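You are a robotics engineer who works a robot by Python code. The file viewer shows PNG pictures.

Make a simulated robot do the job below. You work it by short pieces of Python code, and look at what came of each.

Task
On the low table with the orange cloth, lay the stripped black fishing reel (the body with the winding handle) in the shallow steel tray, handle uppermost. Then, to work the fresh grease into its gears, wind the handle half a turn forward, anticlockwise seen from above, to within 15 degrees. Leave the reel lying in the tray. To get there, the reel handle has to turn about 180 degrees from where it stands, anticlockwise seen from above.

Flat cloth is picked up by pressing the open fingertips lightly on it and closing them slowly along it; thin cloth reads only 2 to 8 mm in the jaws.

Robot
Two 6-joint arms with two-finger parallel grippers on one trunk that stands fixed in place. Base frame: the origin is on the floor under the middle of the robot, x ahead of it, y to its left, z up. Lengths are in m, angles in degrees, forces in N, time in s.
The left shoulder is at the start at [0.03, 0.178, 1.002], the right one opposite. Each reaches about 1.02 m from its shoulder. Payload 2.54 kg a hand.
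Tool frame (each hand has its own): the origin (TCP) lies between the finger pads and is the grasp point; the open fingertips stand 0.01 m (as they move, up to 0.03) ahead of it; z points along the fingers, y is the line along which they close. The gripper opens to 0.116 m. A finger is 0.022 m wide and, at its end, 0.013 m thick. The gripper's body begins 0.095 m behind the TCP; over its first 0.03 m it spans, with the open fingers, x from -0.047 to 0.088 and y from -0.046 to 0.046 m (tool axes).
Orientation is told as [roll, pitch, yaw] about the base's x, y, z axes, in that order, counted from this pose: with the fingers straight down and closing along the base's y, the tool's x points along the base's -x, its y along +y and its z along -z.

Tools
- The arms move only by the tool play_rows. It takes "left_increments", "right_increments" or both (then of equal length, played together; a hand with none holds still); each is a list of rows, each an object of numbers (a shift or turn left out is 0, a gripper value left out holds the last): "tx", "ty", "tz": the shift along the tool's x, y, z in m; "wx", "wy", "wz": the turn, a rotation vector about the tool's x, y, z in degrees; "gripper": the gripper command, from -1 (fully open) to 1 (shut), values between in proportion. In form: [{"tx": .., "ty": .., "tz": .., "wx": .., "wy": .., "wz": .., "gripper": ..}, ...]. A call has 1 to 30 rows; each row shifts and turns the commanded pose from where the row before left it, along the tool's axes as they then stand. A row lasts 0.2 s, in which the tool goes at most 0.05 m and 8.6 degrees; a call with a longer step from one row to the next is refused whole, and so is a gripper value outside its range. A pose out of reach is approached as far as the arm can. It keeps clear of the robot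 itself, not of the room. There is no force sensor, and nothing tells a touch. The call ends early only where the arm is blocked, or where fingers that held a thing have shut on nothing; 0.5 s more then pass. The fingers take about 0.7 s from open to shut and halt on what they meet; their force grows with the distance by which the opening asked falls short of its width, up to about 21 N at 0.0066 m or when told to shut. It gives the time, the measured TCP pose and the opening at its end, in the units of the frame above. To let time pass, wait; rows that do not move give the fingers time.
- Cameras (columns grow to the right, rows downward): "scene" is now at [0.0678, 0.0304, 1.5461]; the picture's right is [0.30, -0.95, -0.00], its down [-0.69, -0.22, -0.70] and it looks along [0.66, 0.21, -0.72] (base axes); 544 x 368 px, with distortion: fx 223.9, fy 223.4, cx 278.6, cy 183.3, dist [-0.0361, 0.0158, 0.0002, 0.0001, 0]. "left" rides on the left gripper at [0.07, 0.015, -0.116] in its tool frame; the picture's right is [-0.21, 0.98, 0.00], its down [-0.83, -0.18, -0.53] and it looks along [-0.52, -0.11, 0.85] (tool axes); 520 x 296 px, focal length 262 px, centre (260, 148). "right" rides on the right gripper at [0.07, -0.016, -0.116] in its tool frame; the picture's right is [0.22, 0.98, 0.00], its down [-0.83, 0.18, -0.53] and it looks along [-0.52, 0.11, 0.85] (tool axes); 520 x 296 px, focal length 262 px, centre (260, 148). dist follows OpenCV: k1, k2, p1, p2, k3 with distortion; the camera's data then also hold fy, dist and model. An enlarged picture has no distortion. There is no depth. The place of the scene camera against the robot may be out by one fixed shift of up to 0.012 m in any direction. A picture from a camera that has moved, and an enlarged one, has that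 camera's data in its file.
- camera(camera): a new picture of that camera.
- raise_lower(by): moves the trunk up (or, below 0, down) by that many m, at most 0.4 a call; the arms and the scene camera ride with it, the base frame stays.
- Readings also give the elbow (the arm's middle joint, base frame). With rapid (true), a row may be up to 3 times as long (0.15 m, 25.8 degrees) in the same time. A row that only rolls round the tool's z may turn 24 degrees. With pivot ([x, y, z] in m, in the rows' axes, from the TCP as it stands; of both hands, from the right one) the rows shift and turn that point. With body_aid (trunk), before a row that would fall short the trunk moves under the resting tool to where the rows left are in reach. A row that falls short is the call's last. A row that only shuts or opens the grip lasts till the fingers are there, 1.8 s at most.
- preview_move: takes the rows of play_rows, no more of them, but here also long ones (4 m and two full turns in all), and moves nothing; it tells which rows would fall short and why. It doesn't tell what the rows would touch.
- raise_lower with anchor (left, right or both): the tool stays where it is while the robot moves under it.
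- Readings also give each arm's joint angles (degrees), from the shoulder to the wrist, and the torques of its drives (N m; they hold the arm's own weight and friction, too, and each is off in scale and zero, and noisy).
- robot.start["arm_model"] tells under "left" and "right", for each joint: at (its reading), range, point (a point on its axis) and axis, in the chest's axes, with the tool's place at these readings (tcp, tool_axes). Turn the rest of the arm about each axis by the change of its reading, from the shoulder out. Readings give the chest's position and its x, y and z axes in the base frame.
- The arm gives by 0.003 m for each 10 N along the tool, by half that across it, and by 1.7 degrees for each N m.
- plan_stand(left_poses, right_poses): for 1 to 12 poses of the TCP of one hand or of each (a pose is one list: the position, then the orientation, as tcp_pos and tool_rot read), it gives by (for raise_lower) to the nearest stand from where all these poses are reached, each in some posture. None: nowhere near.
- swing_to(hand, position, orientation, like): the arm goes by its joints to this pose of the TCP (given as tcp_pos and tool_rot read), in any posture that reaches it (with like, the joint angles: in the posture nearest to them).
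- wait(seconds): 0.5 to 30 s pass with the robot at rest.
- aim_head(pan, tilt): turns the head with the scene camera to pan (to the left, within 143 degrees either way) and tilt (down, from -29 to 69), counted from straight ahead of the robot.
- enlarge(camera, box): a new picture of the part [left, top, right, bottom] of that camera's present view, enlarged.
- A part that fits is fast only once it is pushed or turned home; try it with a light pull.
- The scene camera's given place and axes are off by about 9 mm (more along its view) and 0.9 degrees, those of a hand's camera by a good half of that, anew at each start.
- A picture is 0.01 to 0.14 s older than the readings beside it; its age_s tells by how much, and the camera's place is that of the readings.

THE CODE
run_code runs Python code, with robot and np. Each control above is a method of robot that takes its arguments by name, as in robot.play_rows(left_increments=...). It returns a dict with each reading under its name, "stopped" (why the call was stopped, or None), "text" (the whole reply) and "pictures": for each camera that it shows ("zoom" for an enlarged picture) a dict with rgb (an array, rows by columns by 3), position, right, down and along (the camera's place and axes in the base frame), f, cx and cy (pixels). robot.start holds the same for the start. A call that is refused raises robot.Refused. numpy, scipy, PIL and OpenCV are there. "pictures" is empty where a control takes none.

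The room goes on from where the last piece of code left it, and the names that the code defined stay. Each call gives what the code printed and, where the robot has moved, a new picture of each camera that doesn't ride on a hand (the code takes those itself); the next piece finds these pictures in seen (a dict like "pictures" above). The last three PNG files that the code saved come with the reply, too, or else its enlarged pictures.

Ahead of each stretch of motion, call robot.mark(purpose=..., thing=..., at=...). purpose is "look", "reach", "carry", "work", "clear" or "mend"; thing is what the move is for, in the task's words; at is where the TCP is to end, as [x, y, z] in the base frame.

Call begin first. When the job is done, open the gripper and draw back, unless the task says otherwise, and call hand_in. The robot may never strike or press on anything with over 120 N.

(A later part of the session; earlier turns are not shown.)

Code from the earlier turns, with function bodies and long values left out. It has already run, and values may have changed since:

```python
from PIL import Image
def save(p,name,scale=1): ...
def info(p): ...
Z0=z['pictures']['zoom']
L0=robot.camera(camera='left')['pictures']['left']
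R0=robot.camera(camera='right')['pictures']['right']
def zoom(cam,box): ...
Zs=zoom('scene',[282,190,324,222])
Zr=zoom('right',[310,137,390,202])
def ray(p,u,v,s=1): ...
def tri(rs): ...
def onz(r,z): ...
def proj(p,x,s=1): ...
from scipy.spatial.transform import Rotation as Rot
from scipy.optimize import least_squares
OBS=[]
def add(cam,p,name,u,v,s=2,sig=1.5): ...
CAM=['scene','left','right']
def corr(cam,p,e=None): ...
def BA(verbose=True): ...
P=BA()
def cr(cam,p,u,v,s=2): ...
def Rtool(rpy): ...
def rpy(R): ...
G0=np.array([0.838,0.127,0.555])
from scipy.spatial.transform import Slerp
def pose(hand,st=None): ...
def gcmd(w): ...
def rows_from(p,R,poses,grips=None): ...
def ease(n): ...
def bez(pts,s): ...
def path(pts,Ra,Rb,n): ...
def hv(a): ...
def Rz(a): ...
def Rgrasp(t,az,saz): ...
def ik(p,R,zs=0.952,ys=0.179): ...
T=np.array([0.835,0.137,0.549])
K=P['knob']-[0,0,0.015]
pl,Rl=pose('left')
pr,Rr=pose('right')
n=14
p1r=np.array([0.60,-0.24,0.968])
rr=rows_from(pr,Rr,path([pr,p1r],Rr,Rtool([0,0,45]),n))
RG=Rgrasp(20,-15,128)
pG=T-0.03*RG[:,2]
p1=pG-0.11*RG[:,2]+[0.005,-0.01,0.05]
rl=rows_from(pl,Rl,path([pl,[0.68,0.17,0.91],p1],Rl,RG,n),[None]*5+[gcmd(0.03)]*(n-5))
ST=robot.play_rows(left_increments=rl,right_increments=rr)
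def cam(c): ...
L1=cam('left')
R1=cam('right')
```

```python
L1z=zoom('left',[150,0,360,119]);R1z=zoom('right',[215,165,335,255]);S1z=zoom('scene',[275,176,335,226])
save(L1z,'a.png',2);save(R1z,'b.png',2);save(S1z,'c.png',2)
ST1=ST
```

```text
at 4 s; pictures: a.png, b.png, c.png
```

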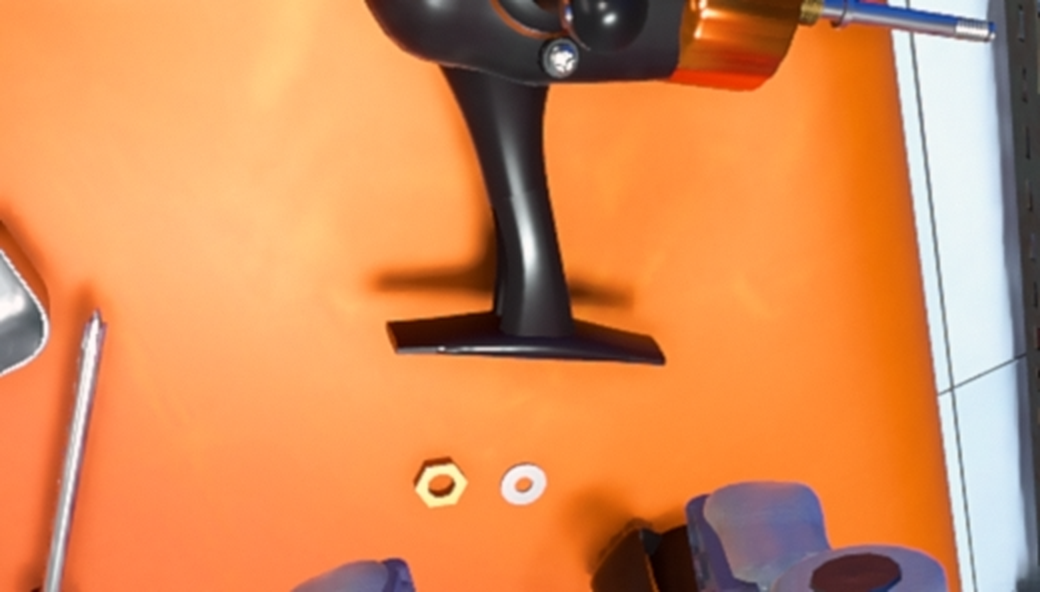

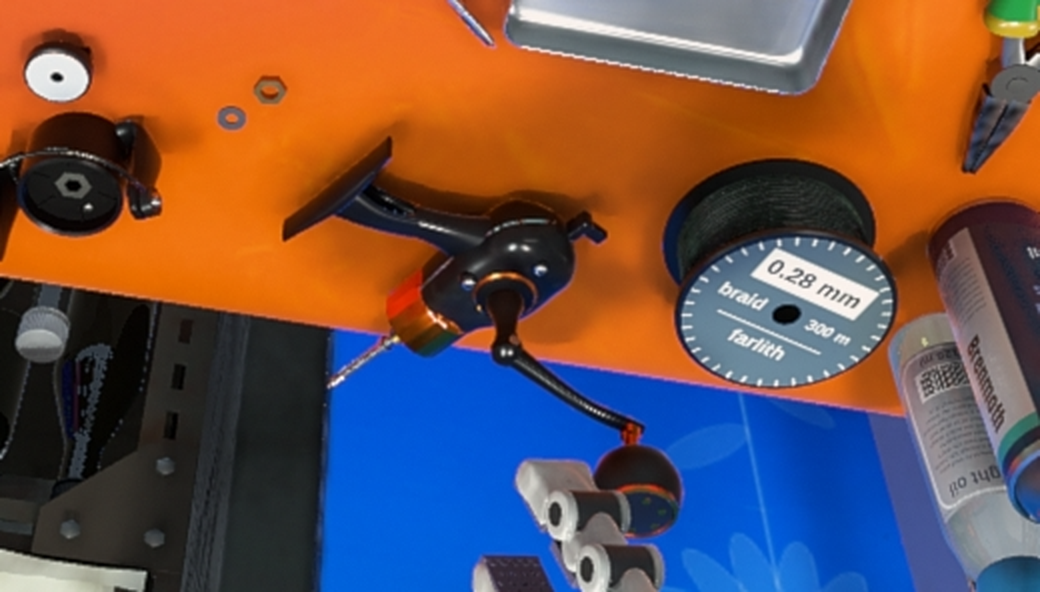

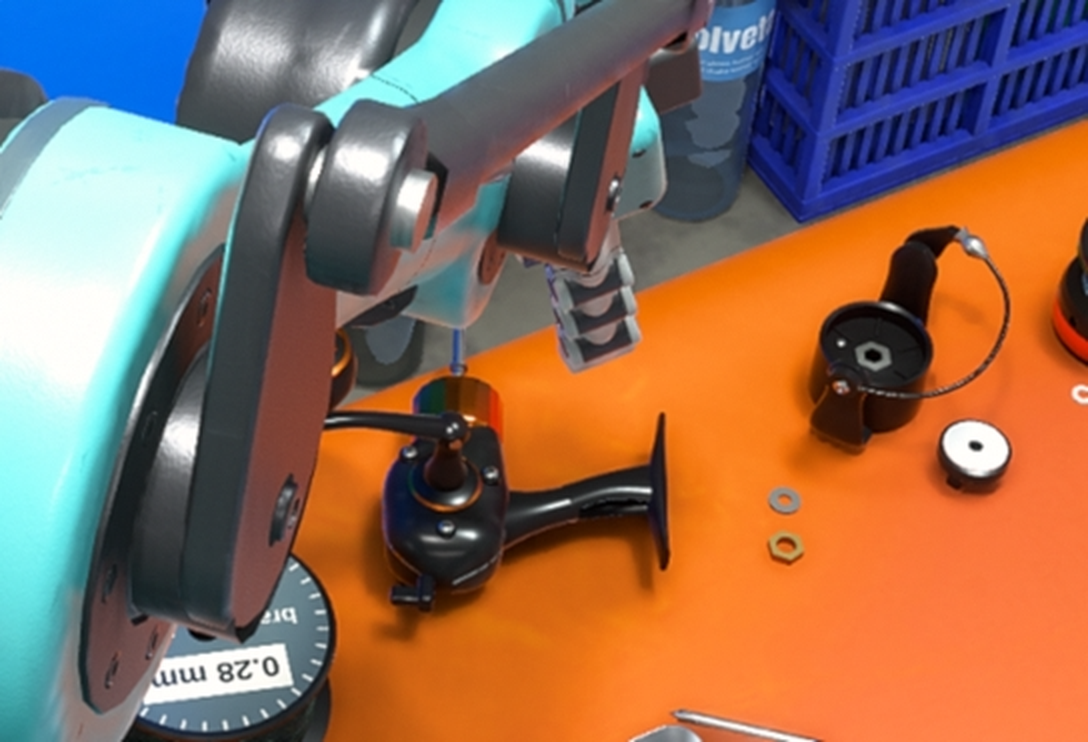

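```python
L1y=zoom('left',[205,0,325,80]);R1y=zoom('right',[225,172,305,252]);R1t=zoom('right',[255,100,370,190])
save(L1y,'a.png',2);save(R1y,'b.png',2);save(R1t,'c.png',2)
```

```text
at 4 s; pictures: a.png, b.png, c.png
```

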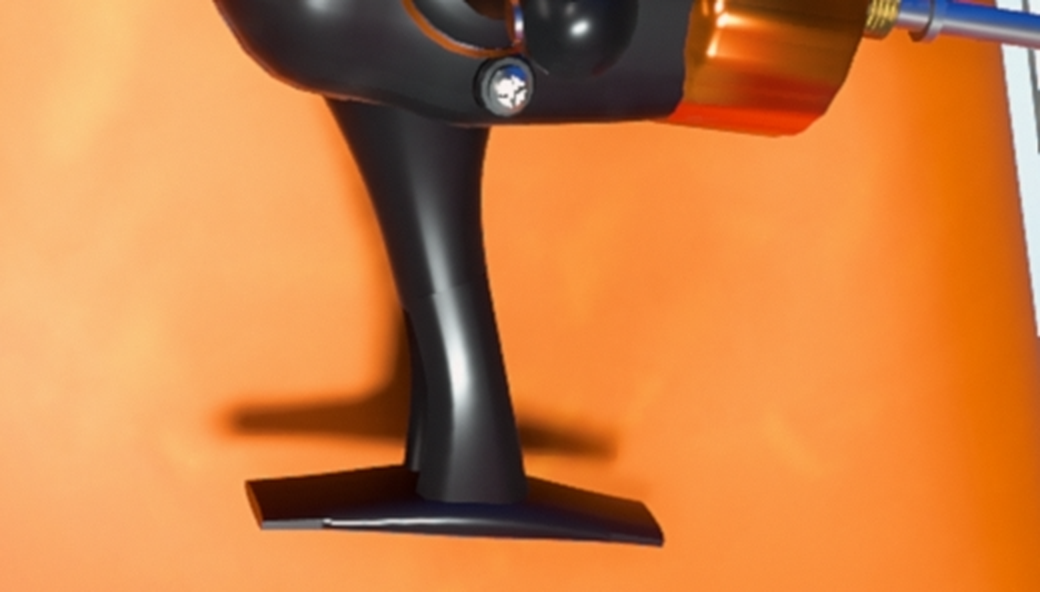

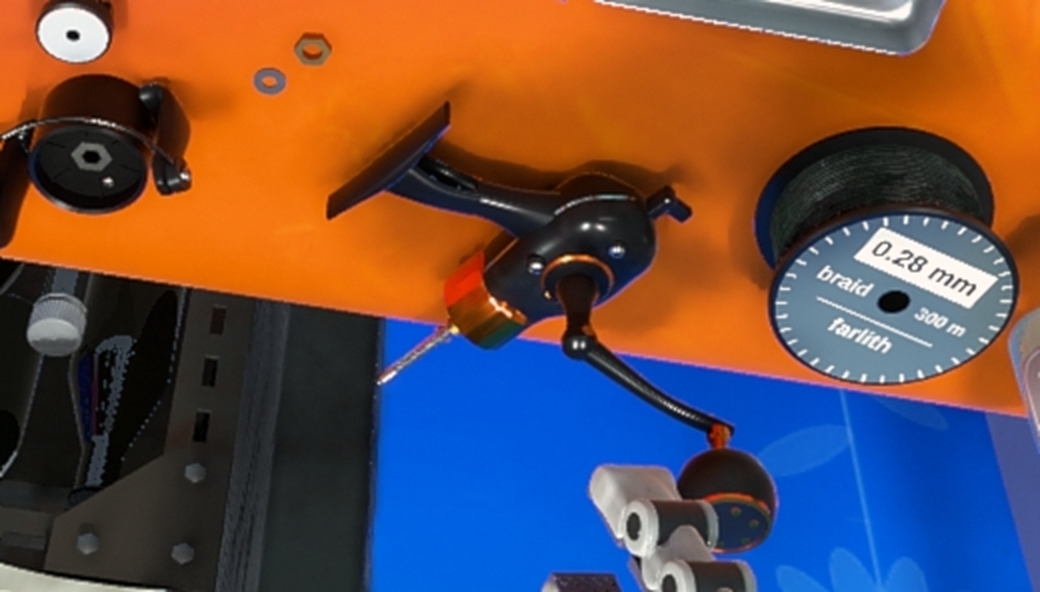

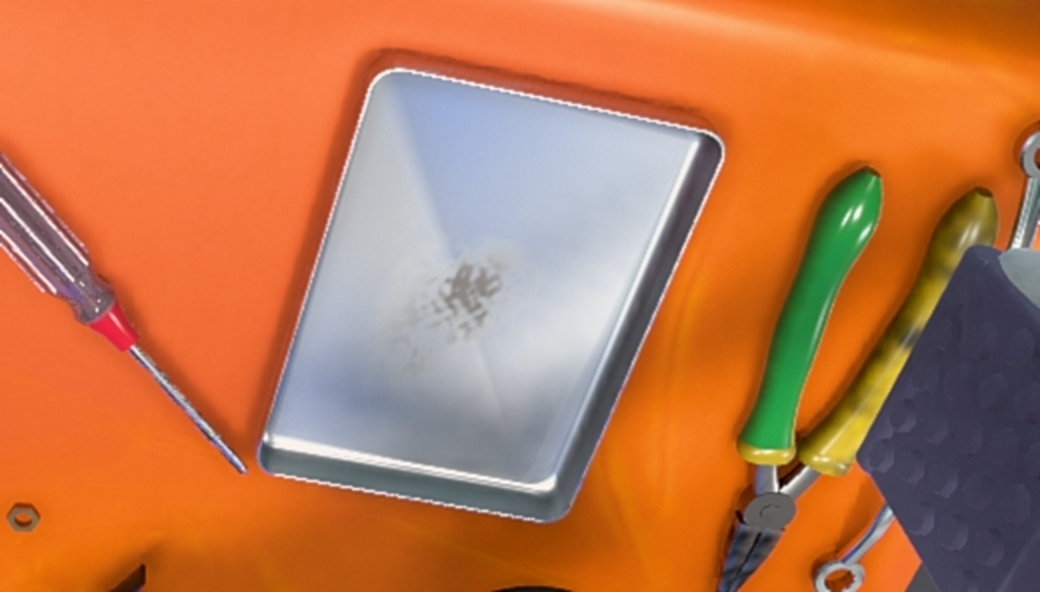

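```python
for k,q in dict(screw_stem=(562,59),nut=(440,485),washer=(523,484),sdtip=(96,311),shaft=(995,32),tFR=(48,338)).items(): add('left',L1z,k,*q,sig=3 if k!='tFR' else 8)
for k,q in dict(screw_stem=(535,266),screw_rear=(618,252),nut=(313,49),washer=(269,81),spoolhole=(893,302),shaft=(379,382),hub=(577,344)).items(): add('right',R1y,k,*q,sig=2 if k not in('hub','shaft') else 4)
for k,q in dict(sdtip=(246,473),pivot=(769,512),tFR=(262,469),tFL=(558,519),tNL=(720,137),tNR=(381,73)).items(): add('right',R1t,k,*q,sig=2 if k[0]!='t' else 4)
add('right',R1y,'cap',73,35,sig=2);add('scene',S1z,'cap',975,446,sig=2);add('left',L1,'cap',524,286,sig=2)
add('right',R1y,'rotor',91,157,sig=2);add('scene',S1z,'rotor',873,355,sig=2)
for k,q in dict(nut=(786,546),washer=(784,500),screw_rear=(446,527)).items(): add('scene',S1z,k,*q,sig=2)
add('left',L1,'tNR',42,274,sig=5)
add('left',L1y,'ftNT',262,528,sig=4);add('right',R1y,'ftNT',450,127,sig=3);add('scene',Zs,'ftNT',789,537,sig=4)
add('left',L1y,'ftNB',247,483,sig=4);add('right',R1y,'ftNB',447,102,sig=3);add('scene',Zs,'ftNB',783,568,sig=4)
add('left',L1y,'ftFT',663,545,sig=4);add('right',R1y,'ftFT',327,218,sig=3);add('scene',Zs,'ftFT',781,322,sig=4)
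P=BA()
Rr_,Rl_=pose('right')[1],pose('left')[1];pl_=pose('left')[0]
zm=(P['ftNT'][2]+P['ftNB'][2])/2;print(zm)
for a,b in [((325,100),(490,128)),((358,160),(482,175)),((380,220),(482,220)),((402,295),(489,285)),((420,360),(503,360)),((425,420),(514,420)),((417,490),(526,490))]:
    A=onz(cr('left',L1y,*a),zm);B=onz(cr('left',L1y,*b),zm);print(A,B,(A+B)/2,np.linalg.norm(A-B))
# pad corners in tool frame
def ontool_y(r,y,p,R):
    o=R.T@(r[0]-p);d=R.T@r[1];return o+d*(y-o[1])/d[1]
for q in [(462,227),(482,290),(476,338),(451,265)]: print('L',ontool_y(cr('left',L1,*q),-0.0148,pl_,Rl_))
for q in [(578,207),(584,238)]: print('R',ontool_y(cr('left',L1,*q),0.0148,pl_,Rl_))
L1f=zoom('left',[180,85,360,187]);save(L1f,'a.png',2)
R1f=zoom('right',[250,225,340,296]);save(R1f,'b.png',2)
```

```text
rms 0.37358871569357566
scene [-0.0043  0.0008 -0.0034] [ 0.3207 -0.7151 -0.8337]
left [ 0.0009 -0.0005  0.0143] [ 0.1446 -0.0138  0.2425]
right [-0.0021  0.0015  0.0015] [-0.256  -0.1513  0.3253]
cap [ 0.9287 -0.0125  0.5382] [0.0018 0.0015 0.003 ]
footfar [0.8994 0.1058 0.5455] [0.0024 0.0018 0.0035]
footnear [0.8336 0.0895 0.5466] [0.0021 0.0016 0.0033]
ftFT [0.8992 0.1051 0.5463] [0.0018 0.0017 0.0029]
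ftNB [0.8344 0.0896 0.5342] [0.0014 0.0015 0.0028]
ftNT [0.8337 0.0895 0.5486] [0.0015 0.0015 0.0028]
hub [0.8317 0.1742 0.5892] [0.0019 0.0018 0.0029]
knob [0.804  0.2249 0.648 ] [0.0023 0.0017 0.0029]
nut [0.8672 0.048  0.5257] [0.0014 0.0014 0.0027]
pivot [0.603  0.2055 0.534 ] [0.0016 0.0015 0.0025]
pltip [0.6395 0.2428 0.5304] [0.0021 0.0019 0.0035]
rotor [0.956 0.033 0.545] [0.0022 0.0018 0.0033]
screw_out [0.8394 0.1918 0.5582] [0.0021 0.0017 0.0031]
screw_rear [0.8094 0.1689 0.5584] [0.0015 0.0016 0.0026]
screw_stem [0.8401 0.1598 0.5567] [0.0015 0.0017 0.0027]
sdtip [0.7728 0.0729 0.5335] [0.0012 0.0012 0.0026]
shaft [0.9388 0.1971 0.5392] [0.0026 0.0023 0.0035]
spoolhole [0.7306 0.2378 0.5693] [0.0017 0.0017 0.0027]
tFL [0.6769 0.1563 0.5409] [0.0017 0.0016 0.0031]
tFR [0.7636 0.0683 0.541 ] [0.0015 0.0014 0.003 ]
tNL [0.5521 0.0327 0.5383] [0.0013 0.0015 0.0029]
tNR [ 0.6398 -0.0552  0.5395] [0.0011 0.0011 0.0029]
washer [0.8906 0.0528 0.5234] [0.0015 0.0014 0.0028]
0.5414382799615112
[0.8229 0.1471 0.5414] [0.8461 0.1519 0.5414] [0.8345 0.1495 0.5414] 0.02364928875957272
[0.8301 0.1416 0.5414] [0.8476 0.1458 0.5414] [0.8389 0.1437 0.5414] 0.01804817398952205
[0.8362 0.1353 0.5414] [0.8503 0.1403 0.5414] [0.8432 0.1378 0.5414] 0.014964367445619003
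[0.8434 0.1267 0.5414] [0.8552 0.1323 0.5414] [0.8493 0.1295 0.5414] 0.013092578494686407
[0.8499 0.1187 0.5414] [0.8621 0.1228 0.5414] [0.856  0.1208 0.5414] 0.012948347288870643
[0.8544 0.1104 0.5414] [0.868  0.1148 0.5414] [0.8612 0.1126 0.5414] 0.014251624966246176
[0.8578 0.0996 0.5414] [0.875  0.1049 0.5414] [0.8664 0.1023 0.5414] 0.01797102130231768
L [ 0.0071 -0.0148  0.0311]
L [-0.0145 -0.0148  0.0318]
L [-0.0144 -0.0148  0.0074]
L [ 0.0082 -0.0148  0.0069]
R [ 0.0633  0.0148 -0.1031]
R [ 0.0633  0.0148 -0.1031]
at 4 s; pictures: a.png, b.png
```

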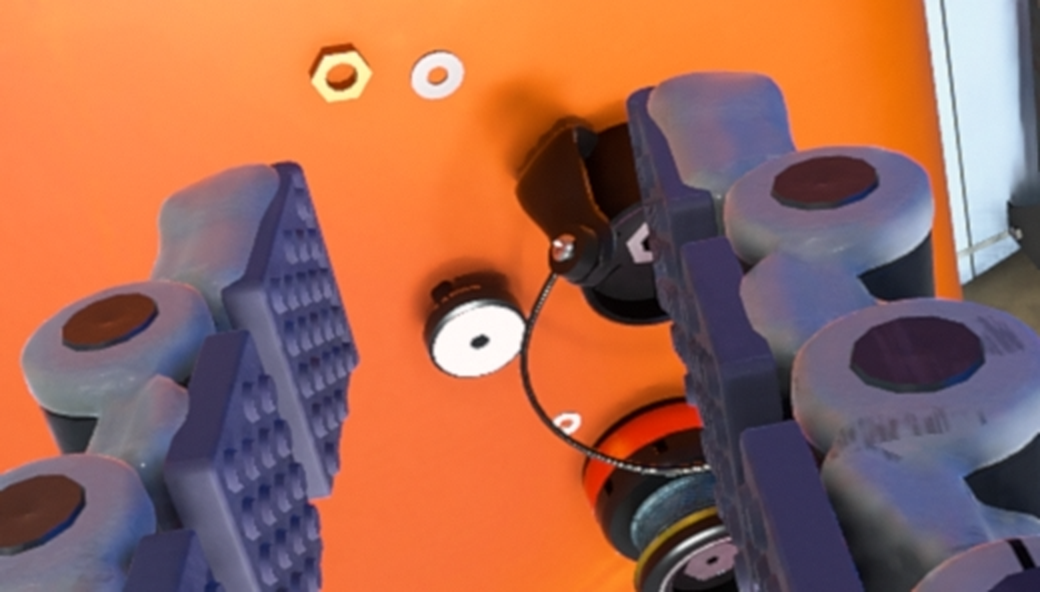

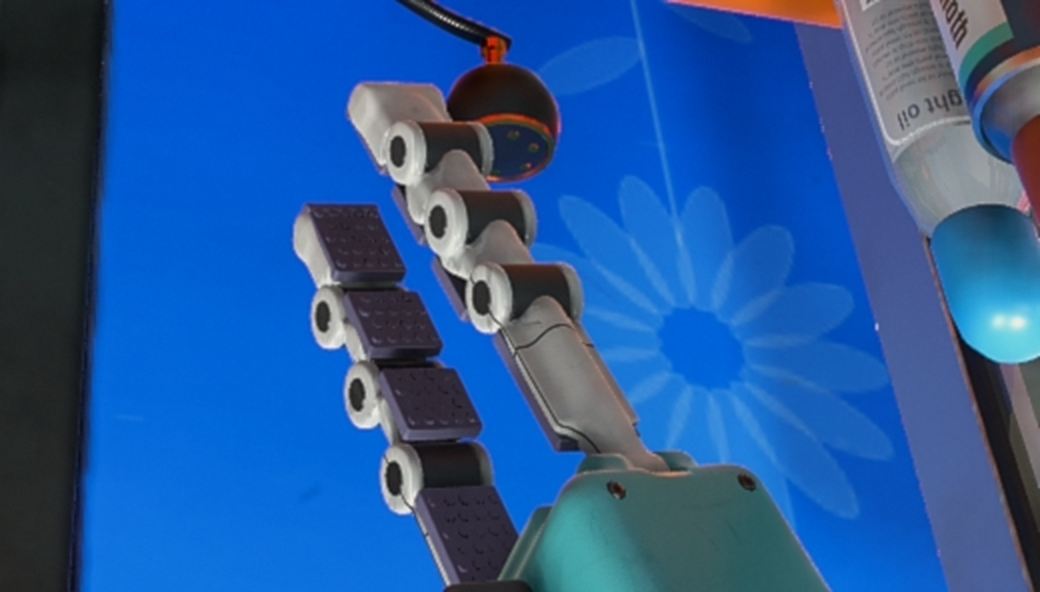

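```python
STOPS=[robot.start,ST1]
def stop_of(cam,p):
    if cam=='scene':
        return int(np.argmin([np.linalg.norm(np.array(p['position'])-q) for q in SCPOS]))
    off={'left':[.07,.015,-.116],'right':[.07,-.016,-.116]}[cam]
    return int(np.argmin([np.linalg.norm(np.array(p['position'])-pose(cam,s)[0]-pose(cam,s)[1]@off) for s in STOPS]))
SCPOS=[Zs['position'],S1z['position']]
OB2=[(stop_of(o[0],o[1]),)+o for o in OBS]
def add2(k,cam,p,name,u,v,s=2,sig=2): OB2.append((k,cam,info(p),name,u,v,s,sig))
PADS=[] # stop, cam, pic, hand, key, width, sy, sx, tip?, u,v,sig
def pad(k,cam,p,hand,key,w,sy,pts,sig):
    for (sx,tp),q in zip([(1,1),(-1,1),(-1,0),(1,0)],pts):
        if q: PADS.append((k,cam,info(p),hand,key,w,sy,sx,tp,q[0],q[1],sig))
pad(1,'left',L1f,'left',1,.0296,-1,[(299,165),(358,362),(331,492),(243,290)],6)
pad(1,'left',L1f,'left',1,.0296,1,[(627,100),None,None,(668,210)],6)
pad(1,'right',R1f,'left',1,.0296,1,[(378,206),(307,205),(335,272),(405,272)],3)
pad(0,'left',L0,'left',0,.116,-1,[(285,298),(319,364),(283,425),(243,352)],3)
pad(0,'left',L0,'left',0,.116,1,[(783,196),(779,283),(832,333),(842,240)],3)
pad(0,'right',R0,'right',0,.116,-1,[(309,184),(309,262),(274,306),(270,215)],3)
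pad(0,'right',Zr,'right',0,.116,1,[(795,12),(645,303),(800,542),(988,232)],10)
def corr2(cam,p,e,ps):
    q=corr(cam,p,e[:6]);q['f']=p['f']*(1+e[6])
    Rn=Rot.from_rotvec(ps[3:]).as_matrix()
    q['position']=q['position']+ps[:3]
    for a in('right','down','along'): q[a]=Rn@q[a]
    return q
def BA2(fs=0.003,verbose=True):
    global E2,PS,FG
    names=sorted({o[3] for o in OB2 if sum(1 for b in OB2 if b[3]==o[3])>1})
    X0=[tri([ray(o[2],o[4],o[5],o[6]) for o in OB2 if o[3]==n])[0] for n in names]
    sg=np.array([[.008,.008,.01]+[np.radians(.6)]*3+[fs]]+2*[[.003,.003,.004]+[np.radians(.33)]*3+[fs]])
    ns=len(STOPS);ob=[o for o in OB2 if o[3] in names]
    fg0=np.array([.0105,.024,.01,.03,0,0,0,0]);fgs=np.array([.0007,.002,.002,.002,.0007,.002,.0007,.002])
    def un(x):
        return x[:21].reshape(3,7),x[21:21+18*ns].reshape(ns,3,6),x[21+18*ns:29+18*ns],x[29+18*ns:].reshape(-1,3)
    def res(x):
        e,ps,fg,X=un(x)
        r=[(e/sg).ravel(),(ps/([.001]*3+[np.radians(.1)]*3)).ravel(),(fg-fg0)/fgs]
        cache={}
        def cc(k,cam,p):
            key=(k,cam,p['f'],p['cx'],p['cy'])
            if key not in cache: i=CAM.index(cam);cache[key]=corr2(cam,p,e[i],ps[k,i])
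            return cache[key]
        for k,cam,p,n,u,v,s,sig in ob: r.append((proj(cc(k,cam,p),X[names.index(n)],s)-[u,v])/sig)
        for k,cam,p,hand,key,w,sy,sx,tp,u,v,sig in PADS:
            pp,RR=POS[k][hand]
            xt=np.array([sx*fg[0],sy*(w/2+fg[4+2*key+(0 if tp else 1)]),fg[2+key]-(0 if tp else fg[1])])
            r.append((proj(cc(k,cam,p),pp+ps[k,CAM.index(hand),:3]+RR@xt,2)-[u,v])/sig)
        return np.concatenate(r)
    POS=[{h:pose(h,s) for h in('left','right')} for s in STOPS]
    so=least_squares(res,np.concatenate([np.zeros(21+18*ns),fg0]+X0),x_scale=0.01,method='lm')
    E2,PS,FG,X=un(so.x);sd=un(np.sqrt(np.diag(np.linalg.inv(so.jac.T@so.jac))))
    print('cost',so.cost,len(so.fun)-len(so.x))
    for i,c in enumerate(CAM): print(c,E2[i,:3],np.degrees(E2[i,3:6]),E2[i,6].round(4))
    print('fingers',FG,'max pose',np.abs(PS[...,:3]).max())
    for j,n in enumerate(names):
        if verbose or n in('washer','screw_stem'): print(n,X[j],sd[3][j])
    return dict(zip(names,X))
P=BA2(0.02,False);P=BA2(0.003)
```

```text
cost 42.773676293435734 161
scene [-0.0048  0.0025  0.0013] [ 0.1752 -0.6684 -1.0229] 0.0042
left [-0.0006 -0.0039  0.0161] [-0.0153 -0.0887  0.0665] 0.0069
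right [-0.0036  0.0033  0.0048] [0.0054 0.081  0.0876] 0.0064
fingers [0.0108 0.0216 0.007  0.0284 0.0006 0.0019 0.0003 0.0019] max pose 0.00047416771588418234
screw_stem [0.8383 0.1592 0.5539] [0.0013 0.0012 0.0022]
washer [0.8885 0.0531 0.5213] [0.0017 0.0011 0.0025]
cost 43.27217013349633 161
scene [-0.0046  0.0026  0.0009] [ 0.2083 -0.7187 -1.0236] 0.0001
left [-0.0007 -0.0037  0.0169] [ 0.0423 -0.0091  0.065 ] 0.0006
right [-0.0035  0.0033  0.0056] [0.0416 0.0368 0.0886] 0.0007
fingers [0.0108 0.0216 0.007  0.0283 0.0006 0.0018 0.0003 0.0019] max pose 0.0005049209697731409
cap [ 0.927  -0.012   0.5354] [0.0018 0.0012 0.0026]
footfar [0.8977 0.106  0.5426] [0.0024 0.0013 0.0031]
footnear [0.8322 0.0894 0.5436] [0.002  0.0012 0.0029]
ftFT [0.8975 0.105  0.5433] [0.0017 0.0012 0.0025]
ftNB [0.8331 0.0894 0.5313] [0.0014 0.0011 0.0024]
ftNT [0.8323 0.0894 0.5457] [0.0014 0.0011 0.0023]
hub [0.8302 0.174  0.5858] [0.0016 0.0012 0.0024]
knob [0.802  0.2246 0.6448] [0.0019 0.0011 0.0024]
nut [0.8657 0.0482 0.5229] [0.0014 0.001  0.0023]
pivot [0.6019 0.2045 0.5307] [0.0012 0.0011 0.0022]
pltip [0.6381 0.2418 0.527 ] [0.0017 0.0015 0.0032]
rotor [0.9543 0.0336 0.5418] [0.0022 0.0014 0.003 ]
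screw_out [0.838  0.1916 0.5548] [0.0019 0.0011 0.0027]
screw_rear [0.808  0.1686 0.555 ] [0.0013 0.001  0.0022]
screw_stem [0.8385 0.1596 0.5535] [0.0013 0.0011 0.0022]
sdtip [0.7718 0.0727 0.5305] [0.0012 0.001  0.0022]
shaft [0.9361 0.1966 0.5365] [0.0022 0.0014 0.0029]
spoolhole [0.7293 0.2372 0.5657] [0.0012 0.0012 0.0022]
tFL [0.676  0.1556 0.5376] [0.0015 0.0013 0.0027]
tFR [0.7627 0.0682 0.5379] [0.0015 0.0012 0.0025]
tNL [0.5519 0.0319 0.5355] [0.0013 0.0012 0.0025]
tNR [ 0.6396 -0.0555  0.5368] [0.0013 0.0012 0.0025]
washer [0.8891 0.053  0.5206] [0.0015 0.0011 0.0024]
at 4 s; pictures: none, as the robot has not moved
```

```python
import cv2
def C(cam,p): return corr2(cam,p,E2[CAM.index(cam)],np.zeros(6))
def cr(cam,p,u,v,s=2): return ray(C(cam,p),u,v,s)
def draw(cam,p,segs,name,s=2,pts=()):
    im=np.array(Image.fromarray(p['rgb']).resize((p['rgb'].shape[1]*s,p['rgb'].shape[0]*s),Image.LANCZOS));q=C(cam,p)
    for a,b in segs: cv2.line(im,tuple(map(int,proj(q,a,s).round())),tuple(map(int,proj(q,b,s).round())),(0,255,0),1,cv2.LINE_AA)
    for a in pts: cv2.circle(im,tuple(map(int,proj(q,a,s).round())),3,(255,0,255),-1)
    Image.fromarray(im).save(name)
def boxsegs(c,A,h):
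    import itertools
    cs=[np.array(s) for s in itertools.product([-1,1],repeat=3)]
    return [(c+A@(a*h),c+A@(b*h)) for i,a in enumerate(cs) for b in cs[:i] if np.abs(a-b).sum()==2]
S1h=zoom('scene',[385,150,495,240])
pr,Rr=pose('right')
A=np.array([R1['right'],R1['down'],R1['along']]).T
draw('scene',S1h,boxsegs(R1['position']-0.0115*R1['along'],A,np.array([.021,.021,.0115]))+boxsegs(pr+Rr@[0.0205,0,-0.11],Rr,np.array([.0675,.046,.015])),'a.png',pts=[R1['position']])
pr0,Rr0=pose('right',robot.start);A=np.array([R0['right'],R0['down'],R0['along']]).T
draw('scene',Z0,boxsegs(R0['position']-0.0115*R0['along'],A,np.array([.021,.021,.0115]))+boxsegs(pr0+Rr0@[0.0205,0,-0.11],Rr0,np.array([.0675,.046,.015])),'b.png',s=5,pts=[R0['position']])
Image.open('b.png').crop((1650,0,2720,850)).save('b.png')
zm=(P['ftNT'][2]+P['ftNB'][2])/2
STEM=[]
for a,b in [((325,100),(490,128)),((358,160),(482,175)),((380,220),(482,220)),((402,295),(489,285)),((420,360),(503,360)),((425,420),(514,420)),((417,490),(526,490))]:
    zz=zm+(0.003 if a[1]>330 else 0)
    A=onz(cr('left',L1y,*a),zz);B=onz(cr('left',L1y,*b),zz);STEM.append((A,B));print(A,B,(A+B)/2,np.linalg.norm(A-B))
K=P['knob']-[0,0,0.014];H=P['hub']
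for T,saz in [([0.847,0.130,0.533],126),([0.851,0.1245,0.533],125),([0.856,0.117,0.533],122)]:
  for az in [-25,-15,-5,5]:
    for t in np.arange(18,45,.5):
        R=Rgrasp(t,az,saz);p=np.array(T)-0.029*R[:,2];q=ik(p,R)
        if q is not None and q[1]<83.5: break
    print(T,az,t,q,'roll',np.degrees(np.arcsin(R[2,1])).round(1),'knob',R.T@(K-p),'hub',R.T@(H-p))
```

```text
[0.8217 0.1468 0.5385] [0.8447 0.1516 0.5385] [0.8332 0.1492 0.5385] 0.023514181728337365
[0.8289 0.1413 0.5385] [0.8463 0.1456 0.5385] [0.8376 0.1434 0.5385] 0.017945105052791267
[0.8349 0.135  0.5385] [0.8489 0.14   0.5385] [0.8419 0.1375 0.5385] 0.014878793189212532
[0.8421 0.1265 0.5385] [0.8539 0.1321 0.5385] [0.848  0.1293 0.5385] 0.013018305324399097
[0.8473 0.1195 0.5415] [0.8594 0.1236 0.5415] [0.8534 0.1215 0.5415] 0.01273309884351442
[0.8518 0.1114 0.5415] [0.8651 0.1157 0.5415] [0.8585 0.1135 0.5415] 0.014015342253521761
[0.8552 0.1007 0.5415] [0.8721 0.106  0.5415] [0.8637 0.1033 0.5415] 0.017674334580961373
[0.847, 0.13, 0.533] -25 31.5 [  1.   83.4 133.5  50.1] roll 16.5 knob [ 0.0512  0.0463 -0.0966] hub [ 0.0189  0.0268 -0.0336]
[0.847, 0.13, 0.533] -15 27.5 [ -1.3  83.3 131.5  48.2] roll 18.1 knob [ 0.0649  0.0487 -0.0891] hub [ 0.0258  0.0281 -0.0305]
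[0.847, 0.13, 0.533] -5 26.0 [ -3.2  83.4 130.6  47.2] roll 20.2 knob [ 0.0741  0.0518 -0.0822] hub [ 0.0305  0.0298 -0.0274]
[0.847, 0.13, 0.533] 5 26.5 [ -4.9  83.4 130.8  47.3] roll 23.1 knob [ 0.0812  0.0561 -0.0749] hub [ 0.0342  0.032  -0.024 ]
[0.851, 0.1245, 0.533] -25 35.5 [  1.1  83.4 136.1  52.6] roll 19.6 knob [ 0.0517  0.0491 -0.101 ] hub [ 0.0223  0.0284 -0.037 ]
[0.851, 0.1245, 0.533] -15 29.0 [ -1.7  83.4 132.   48.6] roll 19.6 knob [ 0.0701  0.0491 -0.0921] hub [ 0.0317  0.0284 -0.0331]
[0.851, 0.1245, 0.533] -5 28.0 [ -3.6  83.3 131.7  48.4] roll 22.2 knob [ 0.0795  0.0529 -0.0844] hub [ 0.0366  0.0304 -0.0293]
[0.851, 0.1245, 0.533] 5 28.5 [ -5.4  83.4 131.8  48.4] roll 25.2 knob [ 0.0875  0.0573 -0.0761] hub [ 0.0407  0.0327 -0.0252]
[0.856, 0.117, 0.533] -25 44.5 [  1.7  84.4 142.   57.6] roll 28.2 knob [ 0.0493  0.0561 -0.1069] hub [ 0.0251  0.0323 -0.0419]
[0.856, 0.117, 0.533] -15 32.0 [ -2.   83.4 133.8  50.3] roll 23.1 knob [ 0.0773  0.0487 -0.0964] hub [ 0.0396  0.0284 -0.0368]
[0.856, 0.117, 0.533] -5 30.5 [ -4.1  83.4 133.   49.6] roll 25.2 knob [ 0.0885  0.0518 -0.0874] hub [ 0.0455  0.03   -0.032 ]
[0.856, 0.117, 0.533] 5 31.5 [ -6.2  83.4 133.5  50. ] roll 28.6 knob [ 0.0973  0.0567 -0.0776] hub [ 0.0502  0.0326 -0.0268]
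at 4 s; pictures: a.png, b.png
```

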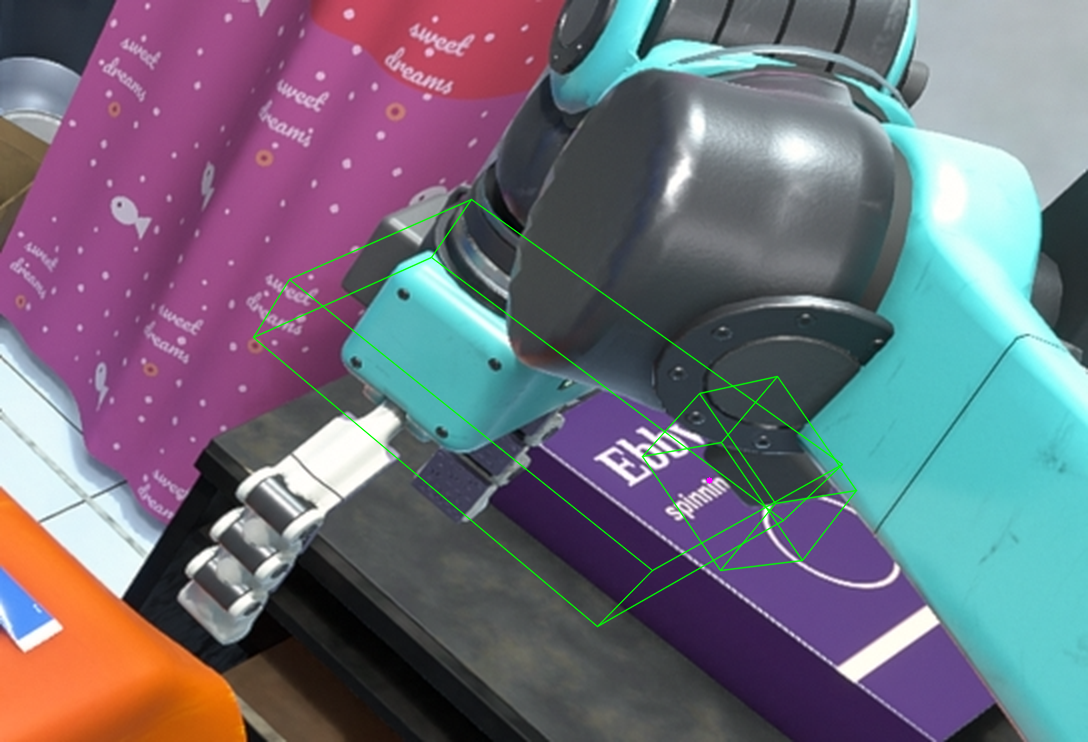

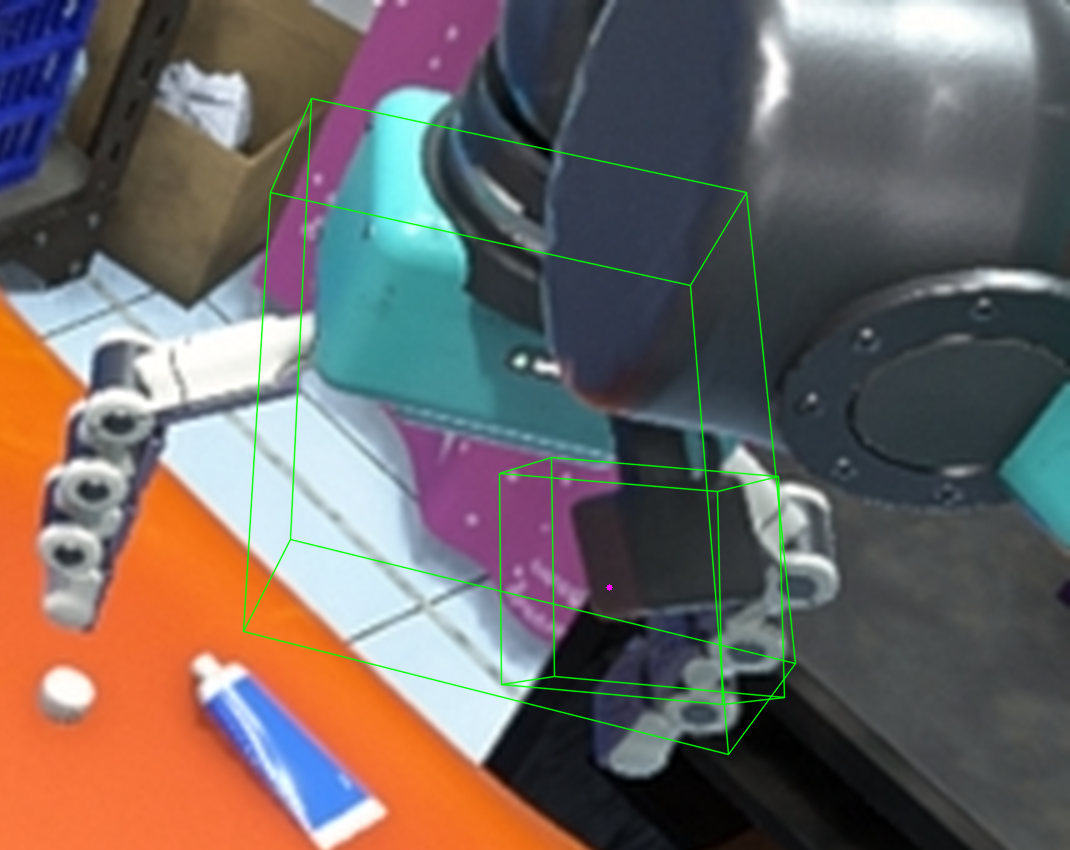

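```python
robot.mark(purpose='reach',thing='stripped black fishing reel',at=[0.834,0.1335,0.559])
ST=robot.raise_lower(by=-0.05);print(ST['text']);ST2=ST
L2=cam('left');L2z=zoom('left',[120,0,390,153]);R2z=zoom('right',[215,175,345,275]);R2t=zoom('right',[255,100,385,205])
save(L2z,'a.png',2);save(R2z,'b.png',2);save(R2t,'c.png',2)
```

```text
time: 5.4
left_tcp_pos: [0.7923, 0.1378, 0.6825]
left_tool_rot: [13.0, -15.6, -55.6]
left_gripper_width: 0.0296
left_joint angles: [-1.6, 63.5, 0.0, 126.7, 4.9, 70.2, -53.1]
left_joint torques: [0.73, -20.19, -0.67, -8.56, 0.12, -0.75, -0.01]
left_elbow: [0.3448, 0.1683, 1.1125]
right_tcp_pos: [0.5989, -0.2419, 0.92]
right_tool_rot: [-0.2, -0.3, 45.0]
right_gripper_width: 0.116
right_joint angles: [6.5, 26.3, 0.0, 108.0, 0.1, 89.5, -51.5]
right_joint torques: [-2.36, -22.18, 1.64, -14.49, -0.43, -0.29, 0.12]
right_elbow: [0.1847, -0.1956, 1.27]
trunk travel left (down, up): [0.0, 0.54]
chest position: [0.0036, -0.0003, 0.9513]
chest axes: [[1.0, 0.0, -0.0038], [0.0, 1.0, 0.0003], [0.0038, -0.0003, 1.0]]
head pan, tilt: [17.6, 45.8]
at 5 s; pictures: scene, a.png, b.png, c.png
```

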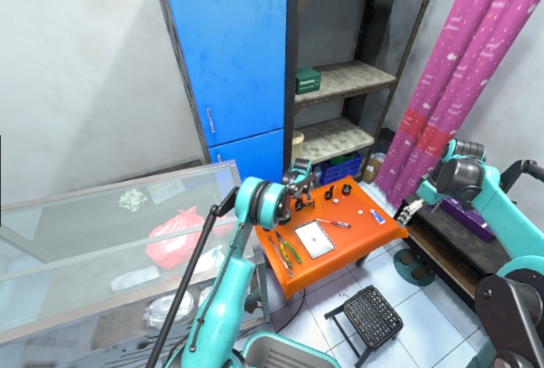

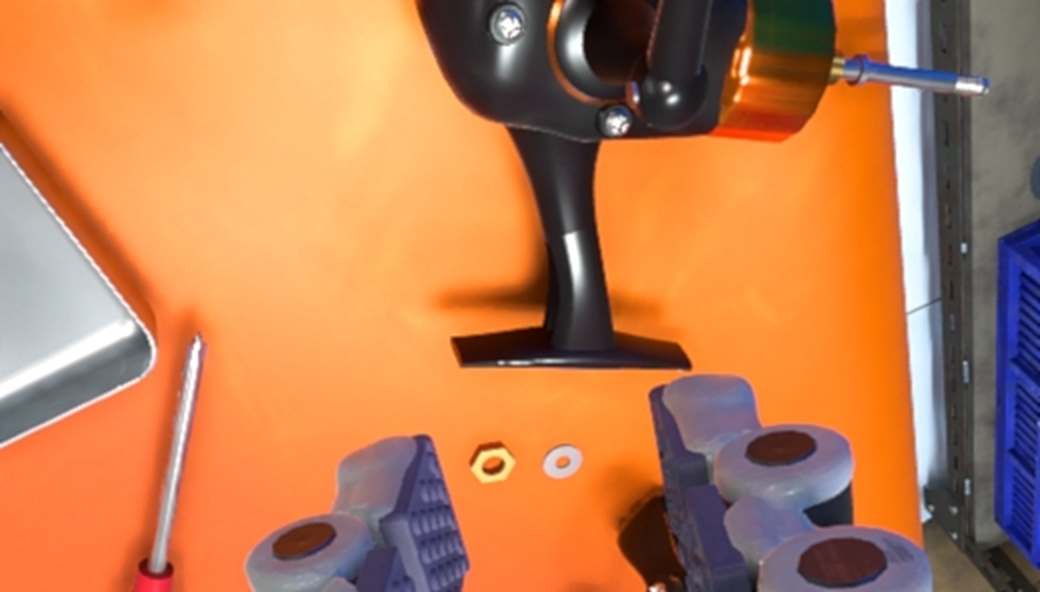

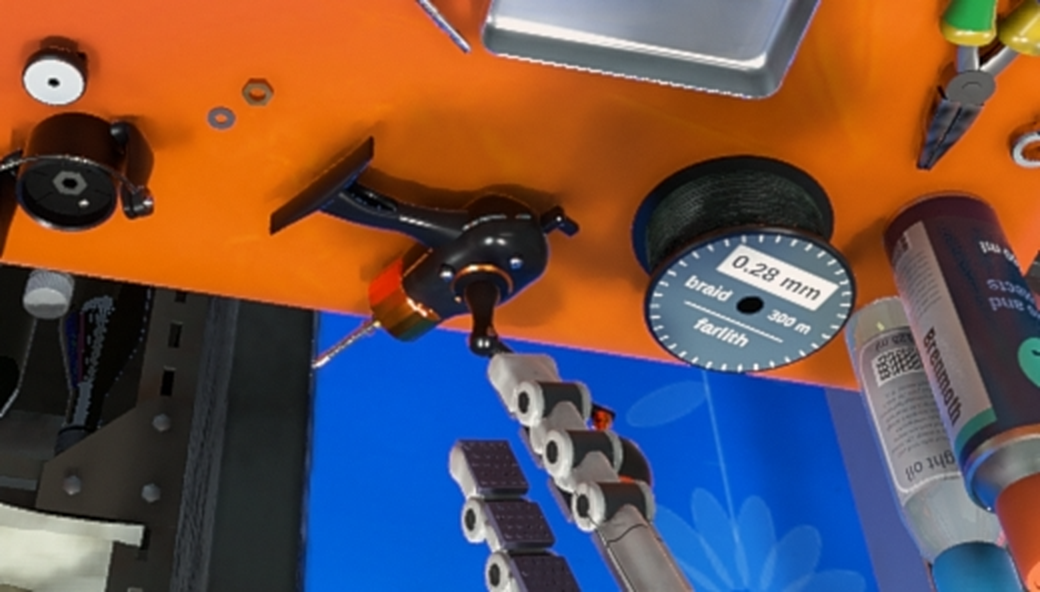

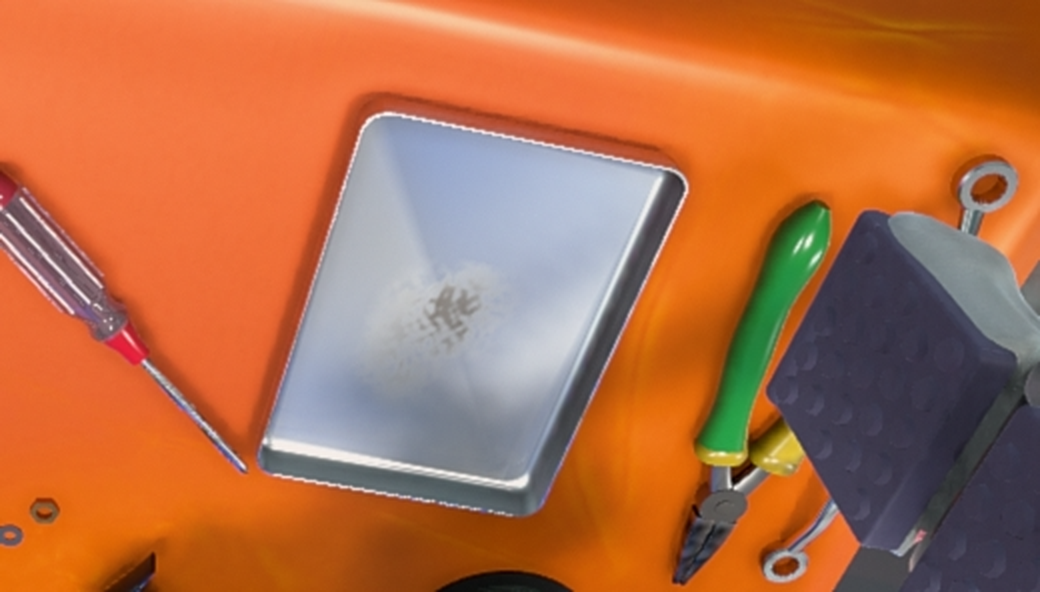

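```python
STOPS.append(ST2)
for k,q in dict(screw_stem=(618,122),screw_rear=(509,22),nut=(493,464),washer=(562,461),sdtip=(198,333),shaft=(989,87),hub=(673,96),ftNT=(461,365),ftNB=(451,339),ftFT=(691,369),tFR=(154,366)).items():
    print(k,proj(C('left',L2z),P[k],2)-q);add2(2,'left',L2z,k,*q,sig=2.5 if k not in('tFR','hub') else 5)
for k,q in dict(screw_stem=(446,272),screw_rear=(517,263),nut=(257,93),washer=(221,117),spoolhole=(750,305),shaft=(314,366),cap=(53,82),rotor=(70,182),pivot=(971,87),sdtip=(469,51),ftNB=(372,137),ftNT=(374,159),ftFT=(271,234)).items(): add2(2,'right',R2z,k,*q)
for k,q in dict(tFR=(261,469),tFL=(534,515),tNL=(685,176),tNR=(373,117)).items(): add2(2,'right',R2t,k,*q,sig=4)
P=BA2()
zm=(P['ftNT'][2]+P['ftNB'][2])/2
for a,b in [((508,127),(600,143)),((527,175),(594,180)),((546,237),(599,231)),((557,285),(607,285)),((551,343),(613,343))]:
    zz=zm+(0.003 if a[1]>260 else 0)
    A=onz(cr('left',L2z,*a),zz);B=onz(cr('left',L2z,*b),zz);print(A,B,(A+B)/2,np.linalg.norm(A-B))
print(PS[:,1])
```

```text
screw_stem [-3.818  -3.6499]
screw_rear [-2.8902 -0.1615]
nut [-1.3033 -3.4661]
washer [-0.7669 -3.3629]
sdtip [-1.182  -0.9009]
shaft [-4.8991 -3.2197]
hub [-3.7291 -2.9747]
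ftNT [-2.3748  0.1302]
ftNB [-1.3829 -2.794 ]
ftFT [-1.2412 -2.0363]
tFR [  0.5601 -10.7592]
cost 49.34611352964015 217
scene [-0.0053  0.0023  0.0019] [ 0.2055 -0.6836 -1.0746] 0.0001
left [-0.0007 -0.0038  0.0171] [-0.0077 -0.0146  0.029 ] 0.0006
right [-0.0035  0.0031  0.0058] [-0.0548  0.042   0.0972] 0.0002
fingers [0.0108 0.0216 0.007  0.0281 0.0005 0.0018 0.0002 0.0019] max pose 0.000563597931433312
cap [ 0.927  -0.0118  0.5365] [0.0015 0.0011 0.0022]
footfar [0.8976 0.106  0.5436] [0.0022 0.0012 0.0028]
footnear [0.8323 0.0894 0.5445] [0.0019 0.0011 0.0027]
ftFT [0.897  0.1052 0.5445] [0.0013 0.001  0.002 ]
ftNB [0.8329 0.0895 0.5327] [0.0011 0.0009 0.0019]
ftNT [0.8322 0.0898 0.5466] [0.0011 0.0009 0.0019]
hub [0.8302 0.1739 0.5867] [0.0013 0.001  0.0021]
knob [0.8019 0.2245 0.6457] [0.0018 0.0009 0.0023]
nut [0.8657 0.0482 0.524 ] [0.0011 0.0009 0.0019]
pivot [0.6023 0.2043 0.5313] [0.001 0.001 0.002]
pltip [0.6383 0.2416 0.5279] [0.0016 0.0014 0.0031]
rotor [0.9541 0.0337 0.5427] [0.0019 0.0013 0.0026]
screw_out [0.8379 0.1915 0.5558] [0.0018 0.0009 0.0025]
screw_rear [0.808  0.1686 0.5559] [0.001  0.0008 0.0018]
screw_stem [0.8386 0.1595 0.5543] [0.0011 0.0009 0.0019]
sdtip [0.7721 0.0727 0.5311] [0.001  0.0008 0.0018]
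shaft [0.936  0.1964 0.5376] [0.0016 0.0012 0.0023]
spoolhole [0.7294 0.237  0.5665] [0.0011 0.001  0.0019]
tFL [0.6757 0.1555 0.539 ] [0.0013 0.0012 0.0024]
tFR [0.7626 0.0678 0.5398] [0.0011 0.001  0.002 ]
tNL [0.5523 0.032  0.5366] [0.0011 0.0011 0.0022]
tNR [ 0.6401 -0.0552  0.5379] [0.0011 0.0011 0.0022]
washer [0.889  0.0531 0.5217] [0.0012 0.0009 0.002 ]
[0.8226 0.1464 0.5396] [0.8449 0.1504 0.5396] [0.8337 0.1484 0.5396] 0.02258794941456498
[0.8314 0.1379 0.5396] [0.8476 0.1421 0.5396] [0.8395 0.14   0.5396] 0.016705680083081216
[0.8424 0.1256 0.5396] [0.8548 0.1311 0.5396] [0.8486 0.1283 0.5396] 0.013578138697868551
[0.8493 0.116  0.5426] [0.8621 0.1199 0.5426] [0.8557 0.1179 0.5426] 0.01341237832435937
[0.8551 0.1004 0.5426] [0.872  0.1052 0.5426] [0.8635 0.1028 0.5426] 0.017494813060580053
[[-0.0004 -0.0004  0.0003  0.002   0.0004  0.0004]
 [ 0.0004  0.0006  0.0004 -0.0013  0.001  -0.0015]
 [-0.0001 -0.0001 -0.0005  0.0001  0.0003  0.0004]]
at 5 s; pictures: none, as the robot has not moved
```

```python
pl,Rl=pose('left');print(ik(pl,Rl))
K=P['knob']-[0,0,0.014];H=P['hub']
SG=np.array([0.8475,0.1297,0.5395])
for az in [-20,-15]:
  for t in [24,25,26,27,28,29,30]:
    R=Rgrasp(t,az,126);p=SG-0.021*R[:,2]
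    r=robot.preview_move(left_increments=rows_from(pl,Rl,[(p+[0,0,0.04],R),(p,R)]))
    low=p+R@[0.011,-0.025,0.0285]
    print(az,t,ik(p,R),'roll',np.degrees(np.arcsin(R[2,1])).round(1),'knob',R.T@(K-p),'hub',R.T@(H-p),low[2].round(4),r['text'][:150])
```

```text
[ -1.6  64.1 126.2  62.1]
-20 24 [ -1.   86.1 126.1  39.9] roll 14.0 knob [ 0.0688  0.0405 -0.0938] hub [ 0.0288  0.023  -0.0348] 0.523 left hand would fall short: row 2 (row 2: joint 2 at its end (1 is at the shoulder); short by 0.017 m and 0.0 degrees; no clear posture reaches the la
-20 25 [ -0.9  85.6 127.2  41.5] roll 14.6 knob [ 0.0673  0.0415 -0.0943] hub [ 0.0281  0.0235 -0.035 ] 0.5227 left hand would fall short: row 2 (row 2: joint 2 at its end (1 is at the shoulder); short by 0.014 m and 0.0 degrees; no clear posture reaches the la
-20 26 [ -0.8  85.2 128.2  43.1] roll 15.3 knob [ 0.0659  0.0424 -0.0948] hub [ 0.0274  0.024  -0.0351] 0.5223 left hand would fall short: row 2 (row 2: joint 2 at its end (1 is at the shoulder); short by 0.011 m and 0.0 degrees; no clear posture reaches the la
-20 27 [ -0.6  84.8 129.3  44.5] roll 15.9 knob [ 0.0645  0.0434 -0.0953] hub [ 0.0267  0.0245 -0.0353] 0.522 left hand would fall short: row 2 (row 2: joint 2 at its end (1 is at the shoulder); short by 0.008 m and 0.0 degrees; no clear posture reaches the la
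-20 28 [ -0.5  84.4 130.3  45.9] roll 16.6 knob [ 0.063   0.0443 -0.0957] hub [ 0.0261  0.025  -0.0354] 0.5216 left hand would fall short: row 2 (row 2: joint 2 at its end (1 is at the shoulder); short by 0.006 m and 0.0 degrees; no clear posture reaches the la
-20 29 [ -0.4  84.1 131.3  47.2] roll 17.2 knob [ 0.0616  0.0453 -0.0961] hub [ 0.0254  0.0254 -0.0355] 0.5213 left hand would fall short: row 2 (row 2: joint 2 at its end (1 is at the shoulder); short by 0.004 m and 0.0 degrees; no clear posture reaches the la
-20 30 [ -0.3  83.8 132.2  48.4] roll 17.9 knob [ 0.0602  0.0462 -0.0964] hub [ 0.0247  0.0259 -0.0355] 0.521 every row is in reach
-15 24 [ -1.7  85.6 126.8  41.2] roll 15.7 knob [ 0.0717  0.043  -0.0911] hub [ 0.0303  0.0243 -0.0335] 0.5226 left hand would fall short: row 2 (row 2: joint 2 at its end (1 is at the shoulder); short by 0.014 m and 0.0 degrees; no clear posture reaches the la
-15 25 [ -1.6  85.1 127.9  42.8] roll 16.4 knob [ 0.0704  0.044  -0.0915] hub [ 0.0296  0.0248 -0.0336] 0.5222 left hand would fall short: row 2 (row 2: joint 2 at its end (1 is at the shoulder); short by 0.011 m and 0.0 degrees; no clear posture reaches the la
-15 26 [ -1.6  84.6 129.   44.3] roll 17.1 knob [ 0.0692  0.045  -0.0919] hub [ 0.029   0.0253 -0.0337] 0.5218 left hand would fall short: row 2 (row 2: joint 2 at its end (1 is at the shoulder); short by 0.007 m and 0.0 degrees; no clear posture reaches the la
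-15 27 [ -1.5  84.2 130.   45.8] roll 17.8 knob [ 0.0679  0.0461 -0.0922] hub [ 0.0284  0.0258 -0.0338] 0.5215 left hand would fall short: row 2 (row 2: joint 2 at its end (1 is at the shoulder); short by 0.005 m and 0.0 degrees; no clear posture reaches the la
-15 28 [ -1.4  83.9 131.   47.2] roll 18.5 knob [ 0.0666  0.0471 -0.0926] hub [ 0.0278  0.0264 -0.0339] 0.5211 every row is in reach
-15 29 [ -1.3  83.5 132.   48.5] roll 19.2 knob [ 0.0654  0.0481 -0.0928] hub [ 0.0273  0.0269 -0.0339] 0.5208 every row is in reach
-15 30 [ -1.2  83.3 133.   49.7] roll 20.0 knob [ 0.0642  0.0492 -0.0931] hub [ 0.0267  0.0274 -0.0339] 0.5205 every row is in reach
at 5 s; pictures: scene
```

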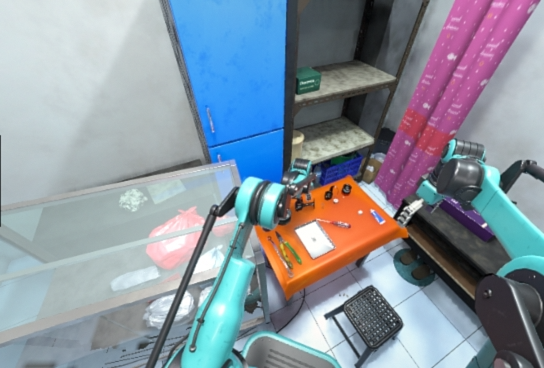

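```python
RG=Rgrasp(30.5,-18,126);pG=SG-0.021*RG[:,2]+0.001*RG[:,1]
up=np.cross(RG[:,1],hv(126));print(up,ik(pG,RG),RG.T@(K-pG),RG.T@(H-pG))
p2=pG+0.022*up
ps=path([pl,pG+0.07*up,p2],Rl,RG,7)
for p,R in ps: print(R.T@(K-p),R.T@(H-p))
rl=rows_from(pl,Rl,ps,[gcmd(0.026)]*7)
pv=robot.preview_move(left_increments=rows_from(pl,Rl,ps+[(pG,RG)]))['text'];print(pv)
assert 'every row' in pv
robot.mark(purpose='reach',thing='stripped black fishing reel',at=list(map(float,pG)))
ST=robot.play_rows(left_increments=rl);print(ST['text'],p2,rpy(RG));ST3=ST
L3=cam('left');R3z=zoom('right',[225,180,315,250])
pl,Rl=pose('left')
def fing(p,R,w,zt=0.0285):
    return sum([boxsegs(p+R@[0,s*(w/2+.0065),zt-.011],R,np.array([.011,.0065,.011])) for s in(-1,1)],[])
L3z=zoom('left',[130,20,410,180])
draw('left',L3z,fing(pG,RG,.026),'a.png',pts=[P[k] for k in('screw_stem','screw_rear','ftNT','ftFT','nut','sdtip')]+[SG]);draw('right',R3z,fing(pG,RG,.026),'b.png');save(L3,'c.png',2)
```

```text
[-0.2647 -0.1923  0.945 ] [ -0.6  83.5 132.8  49.4] [ 0.0611  0.0469 -0.0953] [ 0.0252  0.0258 -0.0349]
[0.0802 0.048  0.0313] [0.0373 0.0295 0.0879]
[0.0833 0.0474 0.0126] [0.0414 0.0286 0.0699]
[ 0.0847  0.0469 -0.01  ] [0.0442 0.0276 0.0481]
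[ 0.0831  0.0466 -0.0328] [0.0441 0.0267 0.0261]
[ 0.079   0.0466 -0.0525] [0.0414 0.0262 0.0071]
[ 0.074   0.0468 -0.0669] [ 0.0374  0.0259 -0.0068]
[ 0.0702  0.0469 -0.0752] [ 0.0342  0.0258 -0.0149]
every row is in reach
time: 7.2
left_tcp_pos: [0.8333, 0.1269, 0.5788]
left_tool_rot: [20.6, -22.7, -62.2]
left_gripper_width: 0.0254
left_joint angles: [-1.1, 79.0, 0.0, 133.9, 9.7, 60.9, -59.5]
left_joint torques: [1.08, -20.9, -0.7, -8.01, 0.26, -1.18, -0.06]
left_elbow: [0.3761, 0.1697, 1.0189]
right_tcp_pos: [0.5998, -0.2427, 0.9197]
right_tool_rot: [-0.2, -0.3, 45.0]
right_gripper_width: 0.116
right_joint angles: [6.5, 26.4, 0.0, 108.2, 0.1, 89.5, -51.6]
right_joint torques: [-2.55, -21.61, 1.99, -15.08, -0.37, -0.18, 0.15]
right_elbow: [0.1847, -0.1956, 1.27]
left joints allow a turn about the tool's z of: [110.0, -230.0]
trunk travel left (down, up): [0.0, 0.54]
chest position: [0.0037, -0.0003, 0.9513]
chest axes: [[1.0, 0.0, -0.0039], [0.0, 1.0, 0.0002], [0.0039, -0.0002, 1.0]]
head pan, tilt: [17.6, 45.8] [0.8323 0.1293 0.5787] [ 20.7927 -22.8307 -62.3813]
at 7 s; pictures: scene, a.png, b.png, c.png
```

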